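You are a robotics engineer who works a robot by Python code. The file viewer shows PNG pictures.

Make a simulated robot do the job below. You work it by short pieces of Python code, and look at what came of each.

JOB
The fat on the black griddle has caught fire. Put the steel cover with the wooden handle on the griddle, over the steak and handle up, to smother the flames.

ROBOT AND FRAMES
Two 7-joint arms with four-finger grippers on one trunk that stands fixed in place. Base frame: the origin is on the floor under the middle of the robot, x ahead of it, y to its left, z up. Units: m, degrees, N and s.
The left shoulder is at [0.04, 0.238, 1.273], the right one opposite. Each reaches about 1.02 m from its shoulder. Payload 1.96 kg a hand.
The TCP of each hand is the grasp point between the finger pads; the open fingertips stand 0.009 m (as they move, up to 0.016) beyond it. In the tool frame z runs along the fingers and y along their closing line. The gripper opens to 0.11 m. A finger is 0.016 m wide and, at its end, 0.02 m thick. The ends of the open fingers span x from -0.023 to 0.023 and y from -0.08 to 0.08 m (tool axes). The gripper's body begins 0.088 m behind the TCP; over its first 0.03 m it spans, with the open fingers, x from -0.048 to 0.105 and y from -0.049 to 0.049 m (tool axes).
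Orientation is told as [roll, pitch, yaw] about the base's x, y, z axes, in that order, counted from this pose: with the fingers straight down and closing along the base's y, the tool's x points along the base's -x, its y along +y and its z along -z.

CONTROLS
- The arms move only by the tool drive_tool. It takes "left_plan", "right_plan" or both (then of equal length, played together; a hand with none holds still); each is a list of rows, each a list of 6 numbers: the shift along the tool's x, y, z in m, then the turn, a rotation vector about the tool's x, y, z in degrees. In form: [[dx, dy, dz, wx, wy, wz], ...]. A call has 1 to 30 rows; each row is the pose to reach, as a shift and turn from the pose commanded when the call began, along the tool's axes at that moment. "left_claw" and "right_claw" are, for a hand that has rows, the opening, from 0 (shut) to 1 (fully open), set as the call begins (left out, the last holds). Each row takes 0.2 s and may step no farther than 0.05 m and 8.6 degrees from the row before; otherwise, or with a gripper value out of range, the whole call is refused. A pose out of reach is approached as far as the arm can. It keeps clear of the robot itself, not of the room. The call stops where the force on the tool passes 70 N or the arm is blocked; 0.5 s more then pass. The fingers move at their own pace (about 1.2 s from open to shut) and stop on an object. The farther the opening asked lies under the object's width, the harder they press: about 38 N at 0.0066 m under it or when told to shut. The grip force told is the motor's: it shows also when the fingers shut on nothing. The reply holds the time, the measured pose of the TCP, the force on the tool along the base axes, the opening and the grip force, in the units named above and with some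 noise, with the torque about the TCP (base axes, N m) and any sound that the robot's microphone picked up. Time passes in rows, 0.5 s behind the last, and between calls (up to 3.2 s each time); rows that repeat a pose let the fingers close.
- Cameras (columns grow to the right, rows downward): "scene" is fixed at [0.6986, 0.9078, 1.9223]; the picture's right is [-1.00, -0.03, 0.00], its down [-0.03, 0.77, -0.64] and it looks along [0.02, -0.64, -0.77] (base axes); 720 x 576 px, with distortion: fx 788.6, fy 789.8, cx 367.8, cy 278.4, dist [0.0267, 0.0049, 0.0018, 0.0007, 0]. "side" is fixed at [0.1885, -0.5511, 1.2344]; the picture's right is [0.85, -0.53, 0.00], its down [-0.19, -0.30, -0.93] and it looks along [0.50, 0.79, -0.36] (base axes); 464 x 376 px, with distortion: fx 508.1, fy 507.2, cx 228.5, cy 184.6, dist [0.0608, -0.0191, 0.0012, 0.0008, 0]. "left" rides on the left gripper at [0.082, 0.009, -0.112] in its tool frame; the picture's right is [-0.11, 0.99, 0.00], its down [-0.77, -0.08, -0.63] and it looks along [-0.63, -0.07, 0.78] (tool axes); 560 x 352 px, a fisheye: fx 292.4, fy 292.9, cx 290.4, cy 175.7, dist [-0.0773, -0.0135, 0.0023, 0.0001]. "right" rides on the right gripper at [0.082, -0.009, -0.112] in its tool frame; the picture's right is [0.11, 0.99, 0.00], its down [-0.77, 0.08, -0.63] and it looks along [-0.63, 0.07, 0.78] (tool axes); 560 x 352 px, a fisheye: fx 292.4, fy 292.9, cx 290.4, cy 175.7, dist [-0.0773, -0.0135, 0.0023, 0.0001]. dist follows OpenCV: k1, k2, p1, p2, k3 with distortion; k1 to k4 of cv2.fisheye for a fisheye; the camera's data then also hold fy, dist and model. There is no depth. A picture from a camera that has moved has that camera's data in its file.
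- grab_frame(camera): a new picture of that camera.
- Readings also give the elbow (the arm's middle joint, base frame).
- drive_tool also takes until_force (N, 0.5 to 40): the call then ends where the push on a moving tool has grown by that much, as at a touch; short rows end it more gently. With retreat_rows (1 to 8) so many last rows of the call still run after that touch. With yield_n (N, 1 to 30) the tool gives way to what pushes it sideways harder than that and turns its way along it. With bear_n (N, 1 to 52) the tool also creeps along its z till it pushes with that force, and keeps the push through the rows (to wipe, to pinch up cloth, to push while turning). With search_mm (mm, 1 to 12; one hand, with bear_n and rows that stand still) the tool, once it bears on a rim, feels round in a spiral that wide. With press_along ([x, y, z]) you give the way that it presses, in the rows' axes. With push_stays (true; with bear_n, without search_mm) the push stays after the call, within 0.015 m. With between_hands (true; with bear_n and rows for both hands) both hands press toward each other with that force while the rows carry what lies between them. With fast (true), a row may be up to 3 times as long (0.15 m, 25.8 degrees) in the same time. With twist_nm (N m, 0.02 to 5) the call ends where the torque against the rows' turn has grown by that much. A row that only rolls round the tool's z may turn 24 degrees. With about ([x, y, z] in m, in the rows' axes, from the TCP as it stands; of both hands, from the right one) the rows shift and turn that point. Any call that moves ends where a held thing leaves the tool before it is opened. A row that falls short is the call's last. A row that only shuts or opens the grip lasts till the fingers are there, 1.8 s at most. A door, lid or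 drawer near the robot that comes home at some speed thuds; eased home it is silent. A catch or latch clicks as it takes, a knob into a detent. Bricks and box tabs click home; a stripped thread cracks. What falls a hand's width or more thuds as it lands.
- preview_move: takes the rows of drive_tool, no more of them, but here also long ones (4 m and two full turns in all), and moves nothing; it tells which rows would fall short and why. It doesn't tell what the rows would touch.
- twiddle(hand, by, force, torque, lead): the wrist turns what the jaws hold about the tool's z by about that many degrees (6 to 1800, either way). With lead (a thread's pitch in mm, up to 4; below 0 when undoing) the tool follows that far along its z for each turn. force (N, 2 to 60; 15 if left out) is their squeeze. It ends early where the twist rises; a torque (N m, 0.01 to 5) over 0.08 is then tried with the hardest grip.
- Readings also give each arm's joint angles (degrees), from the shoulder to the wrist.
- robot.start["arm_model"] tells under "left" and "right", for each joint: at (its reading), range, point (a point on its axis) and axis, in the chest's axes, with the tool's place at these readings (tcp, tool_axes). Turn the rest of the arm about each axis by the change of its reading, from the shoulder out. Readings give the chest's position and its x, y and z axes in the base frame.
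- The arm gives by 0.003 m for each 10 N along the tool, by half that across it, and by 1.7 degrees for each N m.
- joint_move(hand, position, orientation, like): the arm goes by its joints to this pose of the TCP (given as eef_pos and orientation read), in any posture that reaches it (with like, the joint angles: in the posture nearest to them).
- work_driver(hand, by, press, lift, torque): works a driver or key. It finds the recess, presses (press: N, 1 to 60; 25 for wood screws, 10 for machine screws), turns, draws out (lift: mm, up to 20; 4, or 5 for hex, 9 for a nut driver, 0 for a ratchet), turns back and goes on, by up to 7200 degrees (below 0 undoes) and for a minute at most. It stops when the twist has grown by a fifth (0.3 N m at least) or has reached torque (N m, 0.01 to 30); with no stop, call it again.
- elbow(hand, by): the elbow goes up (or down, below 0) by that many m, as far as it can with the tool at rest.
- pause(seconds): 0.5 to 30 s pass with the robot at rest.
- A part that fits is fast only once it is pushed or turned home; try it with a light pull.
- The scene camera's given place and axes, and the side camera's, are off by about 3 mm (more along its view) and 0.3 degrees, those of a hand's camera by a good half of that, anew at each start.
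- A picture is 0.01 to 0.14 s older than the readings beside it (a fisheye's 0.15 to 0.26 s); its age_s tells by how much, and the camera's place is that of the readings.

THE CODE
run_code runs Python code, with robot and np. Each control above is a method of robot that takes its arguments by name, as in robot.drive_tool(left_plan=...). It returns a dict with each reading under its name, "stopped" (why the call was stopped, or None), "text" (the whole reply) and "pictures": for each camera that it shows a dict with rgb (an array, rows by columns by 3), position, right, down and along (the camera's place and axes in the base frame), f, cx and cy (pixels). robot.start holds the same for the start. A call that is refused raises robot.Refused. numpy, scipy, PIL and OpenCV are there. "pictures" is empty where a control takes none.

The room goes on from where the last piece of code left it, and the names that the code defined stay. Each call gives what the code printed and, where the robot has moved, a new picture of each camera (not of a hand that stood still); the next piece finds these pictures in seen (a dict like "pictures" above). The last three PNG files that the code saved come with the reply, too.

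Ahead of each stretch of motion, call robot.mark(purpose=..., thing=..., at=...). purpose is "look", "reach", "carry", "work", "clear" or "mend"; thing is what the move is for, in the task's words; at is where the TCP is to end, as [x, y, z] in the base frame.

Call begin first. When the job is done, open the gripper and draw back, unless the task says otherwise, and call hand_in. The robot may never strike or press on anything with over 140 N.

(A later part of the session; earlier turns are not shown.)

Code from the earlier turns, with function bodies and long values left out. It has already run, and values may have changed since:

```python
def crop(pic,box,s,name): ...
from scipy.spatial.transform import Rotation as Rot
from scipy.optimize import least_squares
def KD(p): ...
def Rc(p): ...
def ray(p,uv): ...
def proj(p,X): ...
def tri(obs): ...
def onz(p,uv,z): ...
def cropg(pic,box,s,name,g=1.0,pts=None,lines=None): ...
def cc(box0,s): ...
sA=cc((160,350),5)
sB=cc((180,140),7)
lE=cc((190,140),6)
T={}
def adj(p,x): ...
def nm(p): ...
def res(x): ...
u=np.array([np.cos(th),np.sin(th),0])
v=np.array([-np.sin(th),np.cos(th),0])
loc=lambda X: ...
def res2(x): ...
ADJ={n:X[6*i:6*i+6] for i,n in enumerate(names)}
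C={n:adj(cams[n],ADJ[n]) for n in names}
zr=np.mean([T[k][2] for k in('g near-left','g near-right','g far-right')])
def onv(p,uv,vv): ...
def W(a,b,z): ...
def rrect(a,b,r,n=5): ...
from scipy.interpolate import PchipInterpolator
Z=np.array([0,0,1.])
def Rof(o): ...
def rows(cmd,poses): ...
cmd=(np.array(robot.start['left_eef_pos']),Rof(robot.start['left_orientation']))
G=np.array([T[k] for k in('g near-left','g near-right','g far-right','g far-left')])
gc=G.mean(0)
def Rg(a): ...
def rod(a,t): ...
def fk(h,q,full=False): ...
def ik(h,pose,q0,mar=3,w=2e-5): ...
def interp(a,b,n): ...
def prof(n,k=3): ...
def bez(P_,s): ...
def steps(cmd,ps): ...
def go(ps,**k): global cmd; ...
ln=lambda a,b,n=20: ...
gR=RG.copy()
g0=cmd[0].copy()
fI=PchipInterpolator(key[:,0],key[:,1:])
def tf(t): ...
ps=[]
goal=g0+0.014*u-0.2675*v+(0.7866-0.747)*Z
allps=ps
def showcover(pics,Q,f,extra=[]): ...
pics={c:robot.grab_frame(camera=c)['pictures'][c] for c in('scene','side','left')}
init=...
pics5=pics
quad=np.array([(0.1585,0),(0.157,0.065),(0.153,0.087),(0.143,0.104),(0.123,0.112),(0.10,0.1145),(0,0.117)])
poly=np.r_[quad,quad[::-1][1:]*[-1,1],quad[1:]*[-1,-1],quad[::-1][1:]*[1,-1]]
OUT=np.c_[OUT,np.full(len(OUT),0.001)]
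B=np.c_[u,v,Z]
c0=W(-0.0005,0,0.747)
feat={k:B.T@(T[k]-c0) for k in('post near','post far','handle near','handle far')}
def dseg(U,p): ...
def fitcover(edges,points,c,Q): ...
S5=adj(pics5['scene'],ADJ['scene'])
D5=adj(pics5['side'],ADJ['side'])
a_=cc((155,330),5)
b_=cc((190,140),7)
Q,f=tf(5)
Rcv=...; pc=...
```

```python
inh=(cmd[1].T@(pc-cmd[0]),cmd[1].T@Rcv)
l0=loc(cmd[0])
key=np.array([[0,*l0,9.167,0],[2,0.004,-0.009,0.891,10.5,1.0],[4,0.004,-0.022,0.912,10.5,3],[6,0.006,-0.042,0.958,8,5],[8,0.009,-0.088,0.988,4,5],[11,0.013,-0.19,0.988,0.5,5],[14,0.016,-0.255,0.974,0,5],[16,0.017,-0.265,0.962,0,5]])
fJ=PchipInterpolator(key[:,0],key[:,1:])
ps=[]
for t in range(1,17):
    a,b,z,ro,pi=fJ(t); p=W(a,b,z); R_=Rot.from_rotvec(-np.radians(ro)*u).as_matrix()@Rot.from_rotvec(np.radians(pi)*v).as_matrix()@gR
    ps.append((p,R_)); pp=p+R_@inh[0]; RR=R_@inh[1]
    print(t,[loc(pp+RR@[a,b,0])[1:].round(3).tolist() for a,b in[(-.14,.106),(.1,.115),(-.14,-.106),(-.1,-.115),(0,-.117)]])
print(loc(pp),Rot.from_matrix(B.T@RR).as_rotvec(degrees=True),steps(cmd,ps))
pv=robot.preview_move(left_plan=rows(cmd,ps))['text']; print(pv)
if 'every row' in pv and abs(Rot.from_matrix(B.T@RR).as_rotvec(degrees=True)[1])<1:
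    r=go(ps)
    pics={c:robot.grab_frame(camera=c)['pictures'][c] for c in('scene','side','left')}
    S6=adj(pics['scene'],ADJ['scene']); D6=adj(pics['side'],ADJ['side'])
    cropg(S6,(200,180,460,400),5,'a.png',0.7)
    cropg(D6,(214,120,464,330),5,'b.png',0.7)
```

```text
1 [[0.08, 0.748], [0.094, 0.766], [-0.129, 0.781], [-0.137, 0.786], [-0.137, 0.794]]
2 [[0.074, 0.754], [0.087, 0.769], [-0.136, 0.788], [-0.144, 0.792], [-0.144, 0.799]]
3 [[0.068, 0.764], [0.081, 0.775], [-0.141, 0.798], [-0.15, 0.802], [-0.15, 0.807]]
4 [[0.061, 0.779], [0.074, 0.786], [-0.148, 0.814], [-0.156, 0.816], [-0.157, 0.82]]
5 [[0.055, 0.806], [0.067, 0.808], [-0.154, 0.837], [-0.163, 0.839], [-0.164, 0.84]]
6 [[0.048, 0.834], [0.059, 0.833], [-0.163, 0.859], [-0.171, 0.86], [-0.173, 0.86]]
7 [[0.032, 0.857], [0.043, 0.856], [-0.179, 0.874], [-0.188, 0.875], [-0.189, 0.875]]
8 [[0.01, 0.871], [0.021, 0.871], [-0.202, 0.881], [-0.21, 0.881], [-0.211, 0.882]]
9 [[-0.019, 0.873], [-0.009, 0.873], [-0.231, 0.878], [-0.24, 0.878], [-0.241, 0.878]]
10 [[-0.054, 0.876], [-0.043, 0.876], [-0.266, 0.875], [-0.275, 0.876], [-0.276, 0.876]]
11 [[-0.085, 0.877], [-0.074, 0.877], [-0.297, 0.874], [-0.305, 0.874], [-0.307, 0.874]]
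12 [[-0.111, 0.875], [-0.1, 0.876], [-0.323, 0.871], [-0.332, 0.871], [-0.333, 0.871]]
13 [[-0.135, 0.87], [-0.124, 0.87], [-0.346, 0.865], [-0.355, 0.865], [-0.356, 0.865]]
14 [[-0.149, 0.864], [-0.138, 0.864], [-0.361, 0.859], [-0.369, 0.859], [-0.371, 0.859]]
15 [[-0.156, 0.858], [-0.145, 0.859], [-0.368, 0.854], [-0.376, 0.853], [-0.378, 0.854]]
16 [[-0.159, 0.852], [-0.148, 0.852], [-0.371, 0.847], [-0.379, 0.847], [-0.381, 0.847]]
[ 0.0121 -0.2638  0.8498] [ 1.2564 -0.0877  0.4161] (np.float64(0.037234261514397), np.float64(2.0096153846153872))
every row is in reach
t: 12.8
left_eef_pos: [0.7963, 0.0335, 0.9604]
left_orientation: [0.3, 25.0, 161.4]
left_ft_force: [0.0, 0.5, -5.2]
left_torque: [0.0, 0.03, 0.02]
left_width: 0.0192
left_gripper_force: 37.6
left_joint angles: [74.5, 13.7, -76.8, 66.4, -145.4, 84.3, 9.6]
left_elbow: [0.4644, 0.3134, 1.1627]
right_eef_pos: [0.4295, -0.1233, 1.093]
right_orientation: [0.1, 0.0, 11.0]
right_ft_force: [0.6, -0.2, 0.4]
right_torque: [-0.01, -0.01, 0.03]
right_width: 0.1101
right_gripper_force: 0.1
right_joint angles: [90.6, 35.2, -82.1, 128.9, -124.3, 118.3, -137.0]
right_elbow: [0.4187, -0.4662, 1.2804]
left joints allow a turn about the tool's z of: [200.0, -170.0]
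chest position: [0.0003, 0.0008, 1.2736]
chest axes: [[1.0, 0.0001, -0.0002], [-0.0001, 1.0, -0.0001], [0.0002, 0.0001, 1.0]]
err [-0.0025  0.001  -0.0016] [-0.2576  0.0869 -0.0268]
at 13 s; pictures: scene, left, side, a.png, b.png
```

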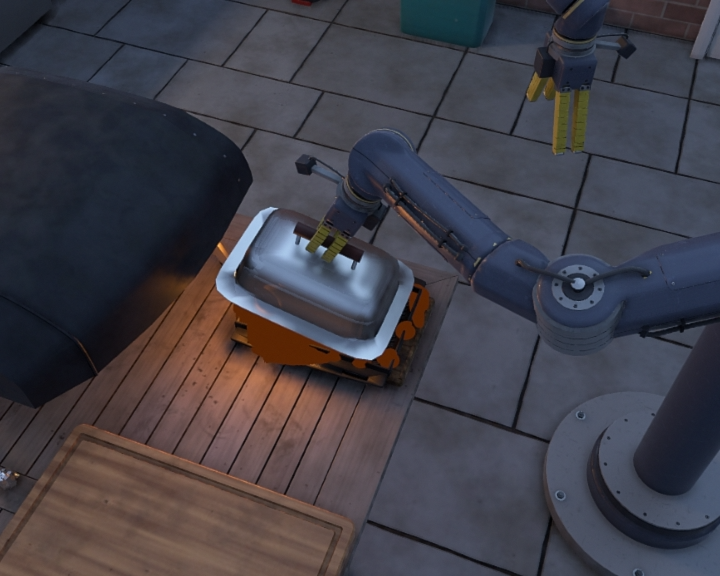

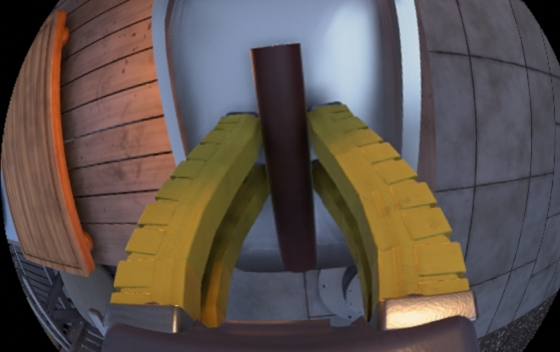

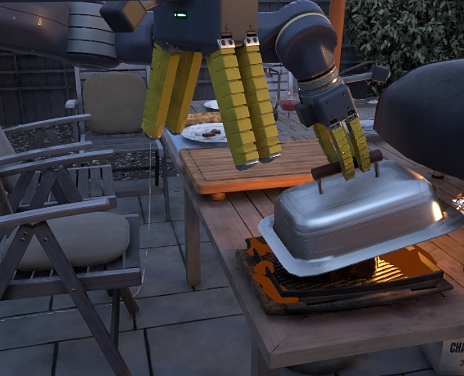

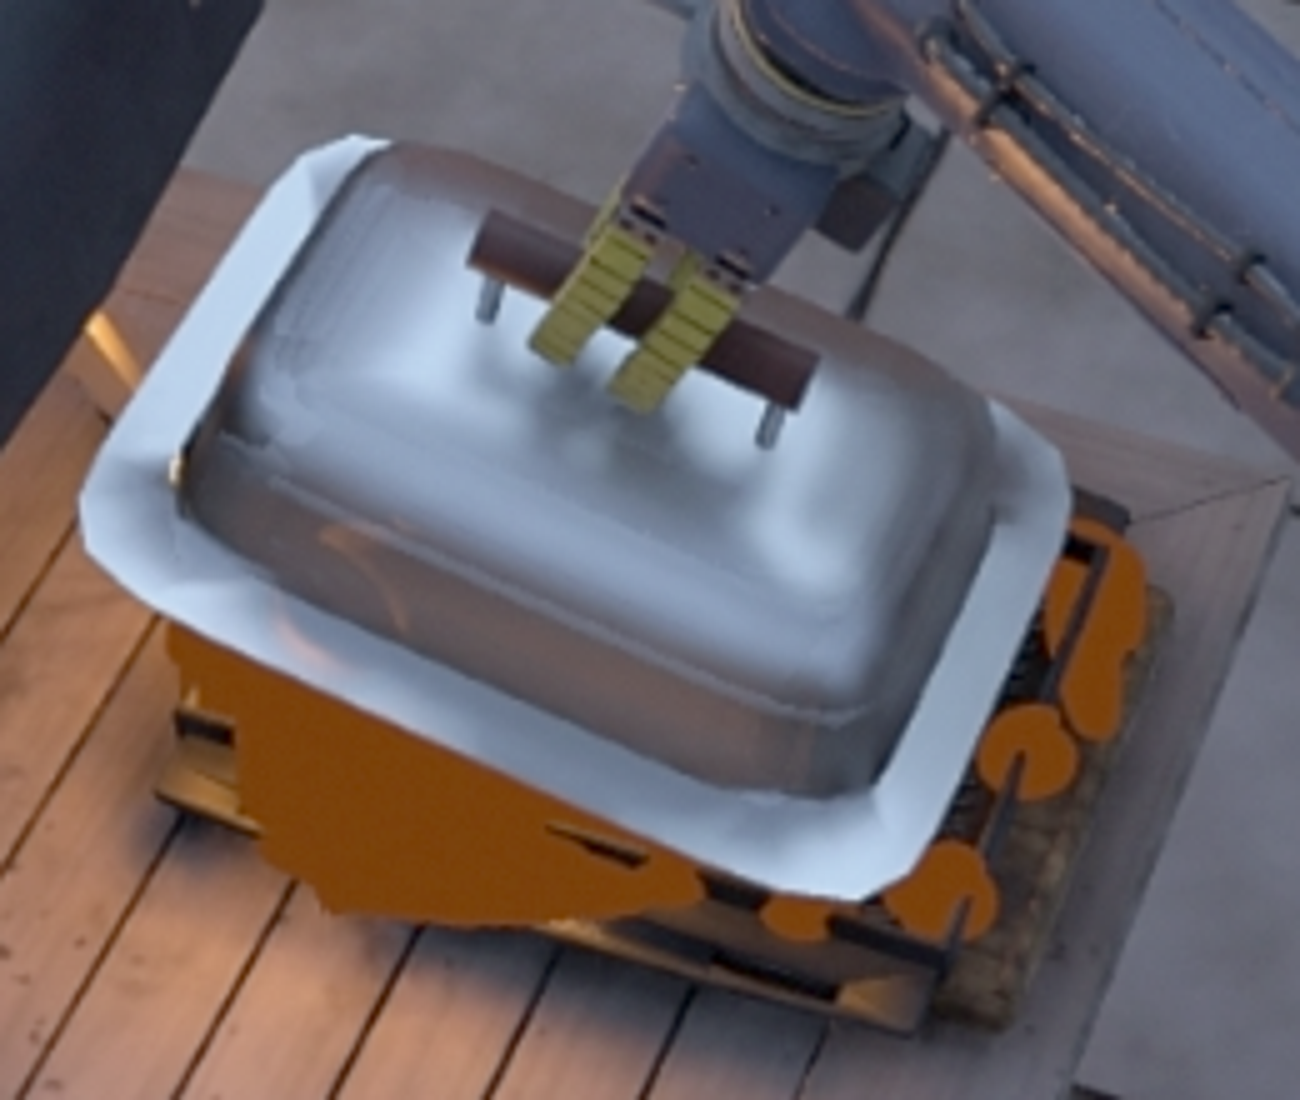

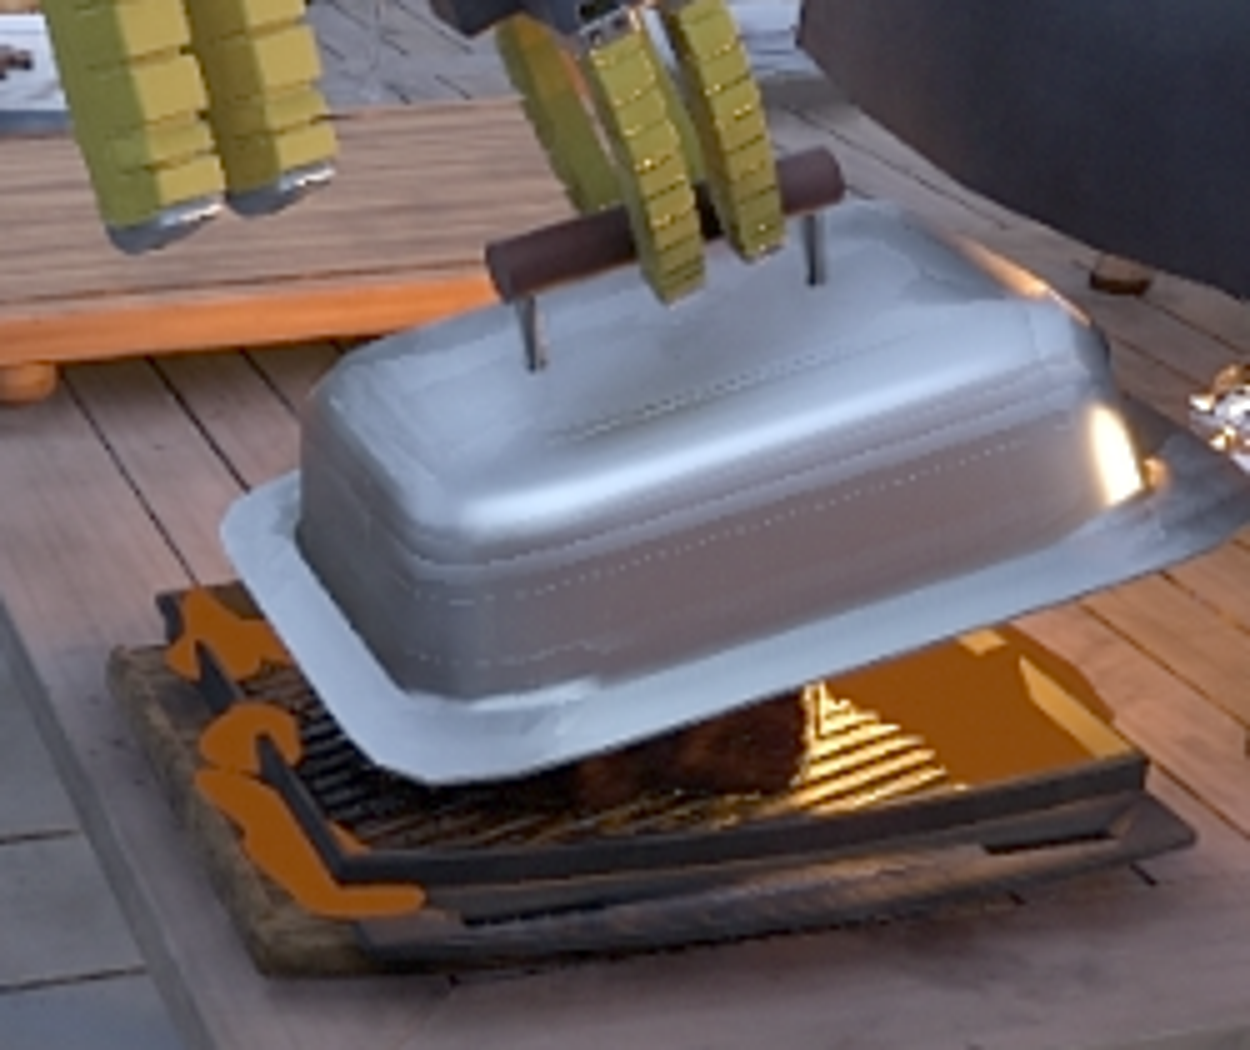

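```python
a_=cc((200,180),5); b_=cc((214,120),5)
pc,Rcv=fitcover([(S6,[a_(*p) for p in [(355,134),(302,153),(268,192),(165,345),(95,462),(79,505),(86,550),(135,598),(220,645),(420,742),(690,862),(785,893),(860,899),(910,868),(945,808),(1010,675),(1062,545),(1071,495),(1060,450),(1020,415)]]),(D6,[b_(*p) for p in [(270,478),(235,500),(219,530),(235,575),(290,660),(370,755),(430,784),(510,778),(610,752),(900,655),(1160,572),(1230,540)]])],
 [(S6,'post far',a_(485,316)),(S6,'post near',a_(765,441)),(D6,'post near',b_(537,367)),(D6,'post far',b_(816,282)),(S6,'handle far',a_(480,236)),(S6,'handle near',a_(809,383)),(D6,'handle near',b_(498,273))],loc(pp)[0]*u+loc(pp)[1]*v+W(0,0,pp[2]),np.eye(3))
for a,b in [(-.158,0),(.158,0),(-.14,.106),(-.14,-.106)]: print(a,b,loc(pc+Rcv@[a,b,0]))
print('tcp',loc(np.array(r['left_eef_pos'])),loc(cmd[0]))
print('griddle now',loc(onz(D6,b_(342,858),zr)),loc(onz(D6,b_(1147,755),zr)),loc(onz(S6,a_(915,1033),0.7733)),loc(onz(S6,a_(156,793),0.7733)))
e=(G[3]-G[0])+(G[2]-G[1]); e2=(G[0]-G[1])+(G[3]-G[2]); print('griddle yaw',np.degrees(np.arctan2(e@v,e@u)),np.degrees(np.arctan2(-e2@u,e2@v)))
```

```text
res [ 1.8  2.1  1.3  1.   1.   1.2  0.4  0.5  0.8  1.1  1.7  0.8  0.3  0.8  0.1  0.6  0.6  0.9  1.2  1.2  1.3  0.9  0.8  0.7  0.4 -0.   0.2  0.8  1.1 -0.2  0.8
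  0.6 -0.3  0.1 -0.1  0.3 -0.3  0.4  0.3  0.2 -0.4  0.7  0.6 -0.4 -0.4 -0.3]
centre [ 0.036  -0.2667  0.8476] rot uvz [  0.1385 -12.559   -0.0738]
-0.158 0 [-0.1182 -0.2664  0.8132]
0.158 0 [ 0.1902 -0.2669  0.882 ]
-0.14 0.106 [-0.1005 -0.1604  0.8174]
-0.14 -0.106 [-0.1008 -0.3724  0.8169]
tcp [ 0.0144 -0.2649  0.9604] [ 0.017 -0.265  0.962]
griddle now [-0.1275 -0.3592  0.7866] [ 0.1577 -0.3596  0.7866] [-0.1307 -0.1461  0.7733] [ 0.1559 -0.1441  0.7733]
griddle yaw 0.18523640872325015 0.6764130618921582
at 13 s; pictures: none, as the robot has not moved
```

```python
inh=(cmd[1].T@(pc+0.0013*u-cmd[0]),cmd[1].T@Rcv)
cF=W(0.0141,-0.2658,zr-0.0005); RF=Rot.from_rotvec(np.radians(0.25)*Z).as_matrix()@B
hinge=W(-0.130,-0.265,zr)
def handfor(ang,du=0,dz=0):
    Q=Rot.from_rotvec(np.radians(ang)*v).as_matrix()
    c=hinge+Q@(cF-hinge)+du*u+dz*Z; R_=Q@RF@inh[1].T
    return c-R_@inh[0],R_
d0=cmd[0]-handfor(-12.56)[0]; print(B.T@d0)
key=np.array([[0,-12.56,d0@u,d0[2]],[2,-12.56,0.009,0.022],[4,-11.5,0.001,0.006],[5,-10,0,0.001],[8,-3,0,0],[11,0,0,-0.0005]])
fK=PchipInterpolator(key[:,0],key[:,1:])
ps=[handfor(*fK(t)) for t in range(1,12)]
print([loc(p[0]).round(3).tolist() for p in ps],steps(cmd,ps))
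pv=robot.preview_move(left_plan=rows(cmd,ps))['text']; print(pv)
if 'every row' in pv:
    robot.mark(purpose='carry',thing='steel cover with the wooden handle',at=[float(x) for x in ps[-1][0]])
    r=go(ps)
    pics={c:robot.grab_frame(camera=c)['pictures'][c] for c in('scene','side','left')}
    S7=adj(pics['scene'],ADJ['scene']); D7=adj(pics['side'],ADJ['side'])
    rim=[ln(G[i],G[(i+1)%4]) for i in range(4)]
    cropg(S7,(200,180,460,400),5,'a.png',0.7,lines=rim)
    cropg(D7,(214,120,464,330),5,'b.png',0.6,lines=rim)
```

```text
[ 0.0265 -0.0011  0.0302]
[[0.007, -0.264, 0.959], [-0.001, -0.264, 0.954], [-0.005, -0.264, 0.945], [-0.006, -0.264, 0.936], [-0.003, -0.264, 0.927], [0.002, -0.264, 0.922], [0.008, -0.264, 0.915], [0.013, -0.264, 0.91], [0.016, -0.264, 0.906], [0.018, -0.264, 0.903], [0.019, -0.264, 0.902]] (np.float64(0.010762027481347384), np.float64(2.6676508676508655))
every row is in reach
t: 15.3
left_eef_pos: [0.8021, 0.0344, 0.9011]
left_orientation: [-0.1, 12.6, 161.4]
left_ft_force: [0.5, 0.4, -1.2]
left_torque: [0.01, 0.05, 0.04]
left_width: 0.0192
left_gripper_force: 37.8
left_joint angles: [74.6, 4.6, -79.6, 44.7, -137.5, 87.6, -3.9]
left_elbow: [0.4672, 0.2434, 1.1611]
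right_eef_pos: [0.4293, -0.1235, 1.0931]
right_orientation: [0.1, 0.0, 11.0]
right_ft_force: [0.1, -0.1, -0.6]
right_torque: [0.02, -0.03, 0.02]
right_width: 0.1101
right_gripper_force: 0.0
right_joint angles: [90.7, 35.1, -82.1, 128.9, -124.3, 118.3, -137.0]
right_elbow: [0.4187, -0.4662, 1.2804]
left joints allow a turn about the tool's z of: [170.0, -180.0]
chest position: [0.0001, 0.0006, 1.2736]
chest axes: [[1.0, 0.0001, 0.0], [-0.0001, 1.0, 0.0001], [0.0, -0.0001, 1.0]]
err [ 0.0009  0.0015 -0.0006] [ 0.1648 -0.2229 -0.2165]
at 15 s; pictures: scene, left, side, a.png, b.png
```

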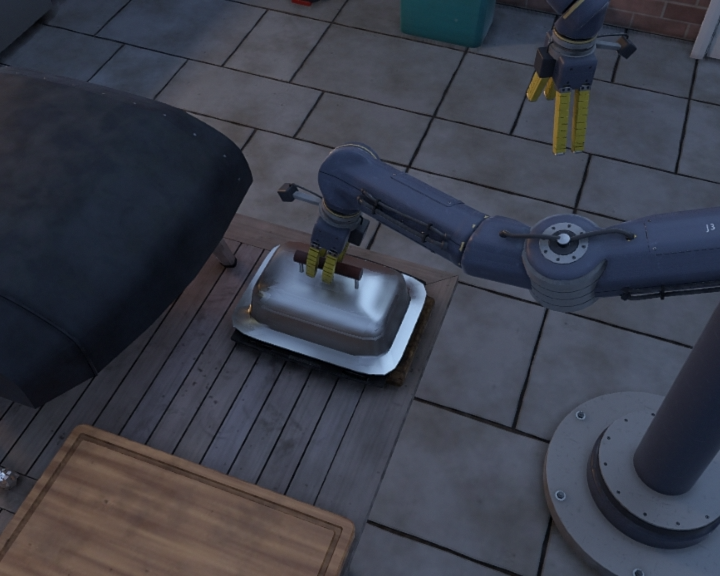

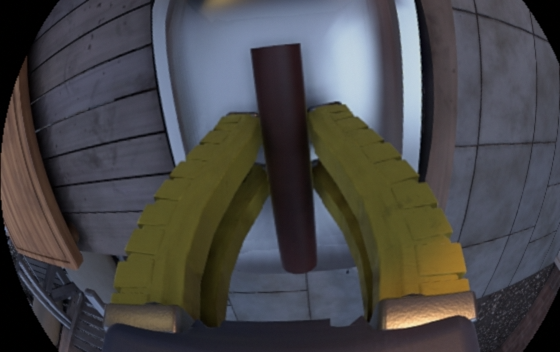

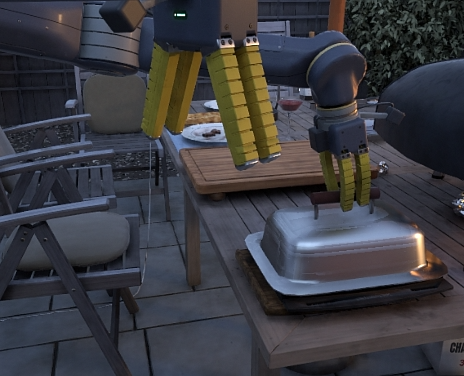

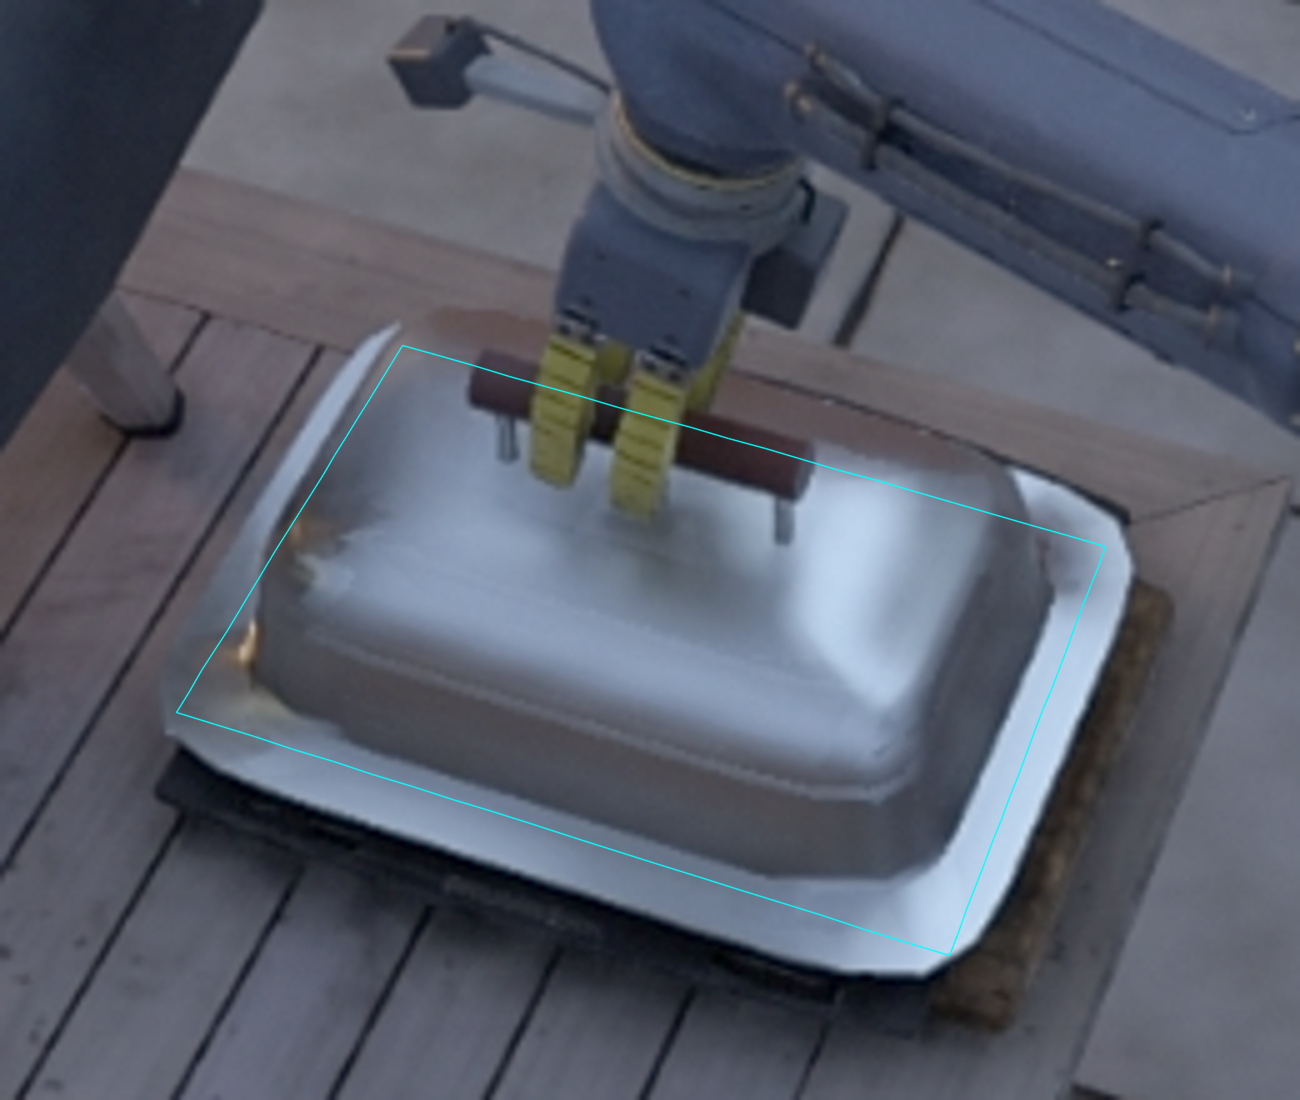

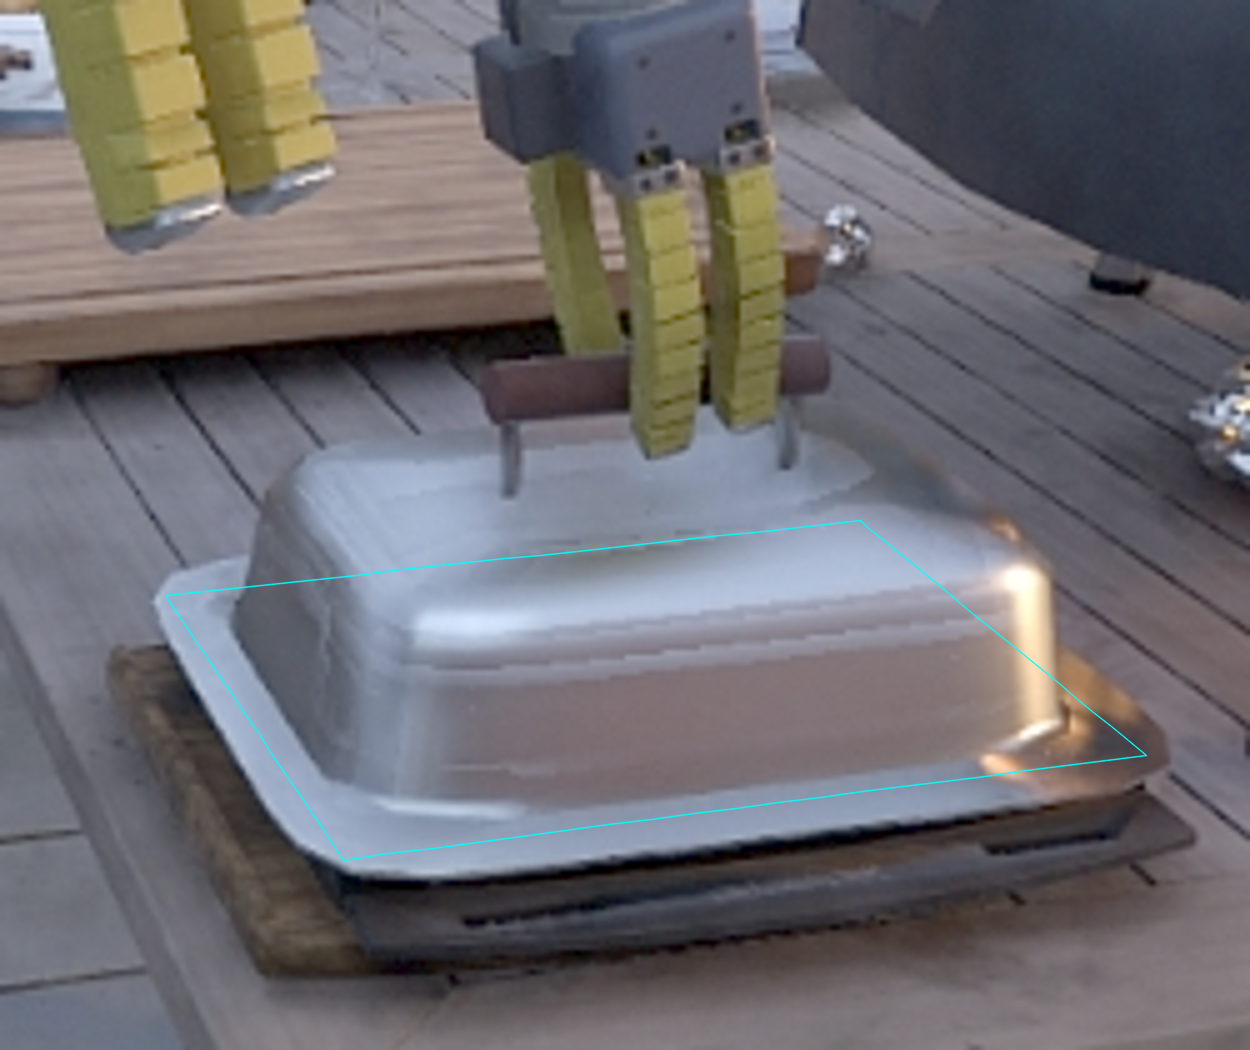

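```python
pc,Rcv=fitcover([(S7,[a_(*p) for p in [(372,337),(338,375),(248,520),(178,636),(163,680),(168,728),(218,768),(490,860),(850,973),(925,973),(980,938),(1015,875),(1075,735),(1132,570),(1120,525),(1075,492)]]),(D7,[b_(*p) for p in [(215,561),(172,576),(155,603),(220,728),(295,838),(352,873),(430,880),(820,836),(1090,796),(1165,768)]])],
 [(S7,'post far',a_(508,455)),(S7,'post near',a_(783,538)),(D7,'post near',b_(510,493)),(D7,'post far',b_(789,464)),(S7,'handle near',a_(805,471))],cF,np.eye(3))
print('griddle centre',loc(gc))
ok=np.linalg.norm((pc-gc)[:2])<0.005 and abs(pc[2]-zr)<0.004
end=cmd[0]-0.24*u+0.10*v+0.19*Z
ps=[cmd]*3+[(bez([cmd[0],cmd[0]-0.15*cmd[1][:,2],end],min(s,1)),cmd[1]) for s in prof(14,4)]
pv=robot.preview_move(left_plan=rows(cmd,ps))['text']; print(ok,end,steps(cmd,ps),pv)
if ok and 'every row' in pv:
    robot.mark(purpose='clear',thing='steel cover with the wooden handle',at=[float(x) for x in end])
    r=go([cmd],left_claw=0.65)
    if r['left_width']>0.05: r=go(ps[3:],left_claw=1.0)
```

```text
res [ 1.4  1.   0.2  0.8  0.5  0.3  0.8 -0.6  0.8  0.6  1.7  1.   0.5  0.9  0.8  1.   0.6  0.5  0.8 -0.5 -0.2  0.2  0.6  0.5  0.7  0.3 -0.1 -0.2  0.2 -0.1 -0.5
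  0.4 -0.8  0.5  0.5 -0.5]
centre [ 0.0146 -0.2658  0.7877] rot uvz [ 0.1377 -0.1508 -0.1404]
griddle centre [ 0.0141 -0.2652  0.7866]
True [0.6059 0.2046 1.0917] (np.float64(0.03860353255447663), np.float64(0.0)) every row is in reach
t: 16.9
left_eef_pos: [0.8022, 0.0342, 0.9016]
left_orientation: [-0.1, 12.6, 161.4]
left_ft_force: [-0.3, -0.9, 0.2]
left_mean force: [-0.07, 0.12, -0.63]
left_torque: [0.03, 0.01, -0.01]
left_width: 0.072
left_gripper_force: 2.2
left_joint angles: [74.7, 4.6, -79.7, 44.6, -137.4, 87.6, -4.0]
left_elbow: [0.4708, 0.2385, 1.1597]
right_eef_pos: [0.4293, -0.1234, 1.093]
right_orientation: [0.1, 0.0, 11.0]
right_ft_force: [0.1, -0.8, 0.5]
right_mean force: [-0.02, 0.18, -0.22]
right_torque: [0.02, 0.0, 0.02]
right_width: 0.1101
right_gripper_force: 0.0
right_joint angles: [90.6, 35.2, -82.1, 128.9, -124.3, 118.3, -137.0]
right_elbow: [0.4187, -0.4662, 1.2804]
left joints allow a turn about the tool's z of: [170.0, -180.0]
chest position: [0.0001, 0.0007, 1.2736]
chest axes: [[1.0, 0.0, 0.0], [0.0, 1.0, 0.0], [0.0, 0.0, 1.0]]
err [ 0.001   0.0013 -0.0001] [ 0.1648 -0.2229 -0.2165]
t: 20.1
left_eef_pos: [0.6032, 0.2042, 1.0906]
left_orientation: [0.1, 12.3, 161.5]
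left_ft_force: [0.0, -0.2, 0.1]
left_torque: [-0.04, 0.01, 0.02]
left_width: 0.11
left_gripper_force: 0.1
left_joint angles: [86.7, 42.8, -78.9, 108.4, -134.1, 110.4, 10.4]
left_elbow: [0.388, 0.5144, 1.2574]
right_eef_pos: [0.4293, -0.1234, 1.0931]
right_orientation: [0.1, 0.0, 11.0]
right_ft_force: [0.1, 0.3, -1.3]
right_torque: [-0.04, -0.01, 0.04]
right_width: 0.1101
right_gripper_force: 0.0
right_joint angles: [90.6, 35.2, -82.1, 128.9, -124.3, 118.3, -137.0]
right_elbow: [0.4174, -0.465, 1.2813]
left joints allow a turn about the tool's z of: [200.0, -180.0]
chest position: [0.0001, 0.0007, 1.2736]
chest axes: [[1.0, 0.0, 0.0], [0.0, 1.0, 0.0], [0.0, 0.0, 1.0]]
err [-0.0027 -0.0004 -0.0011] [ 0.0746  0.1236 -0.1599]
at 20 s; pictures: scene, left, side
```

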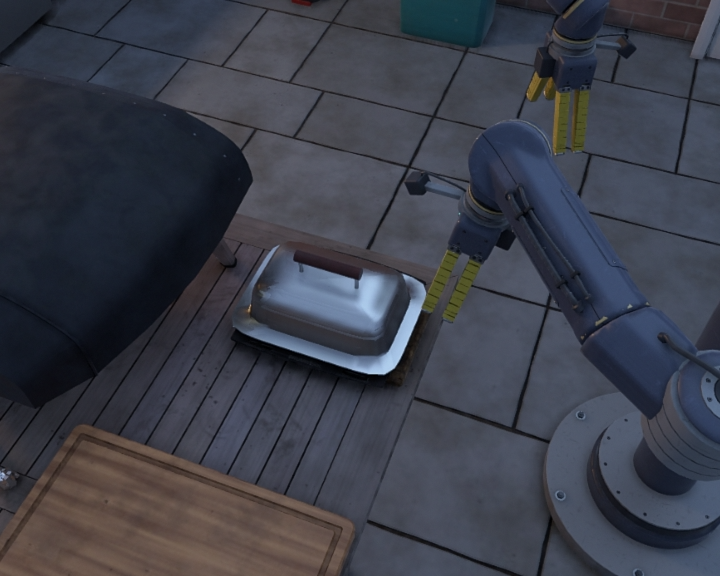

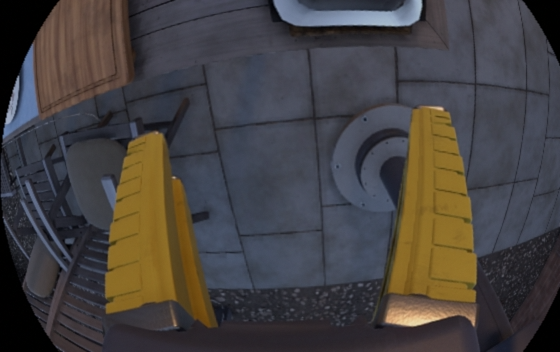

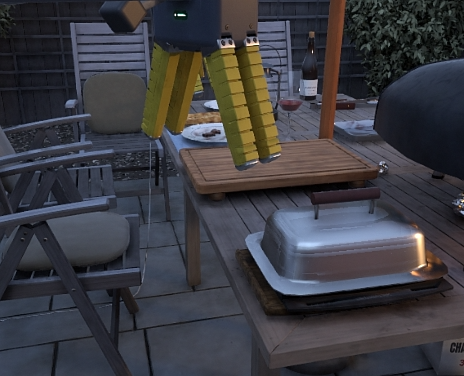

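Request:
hand_in()

```text
Handed in.
```

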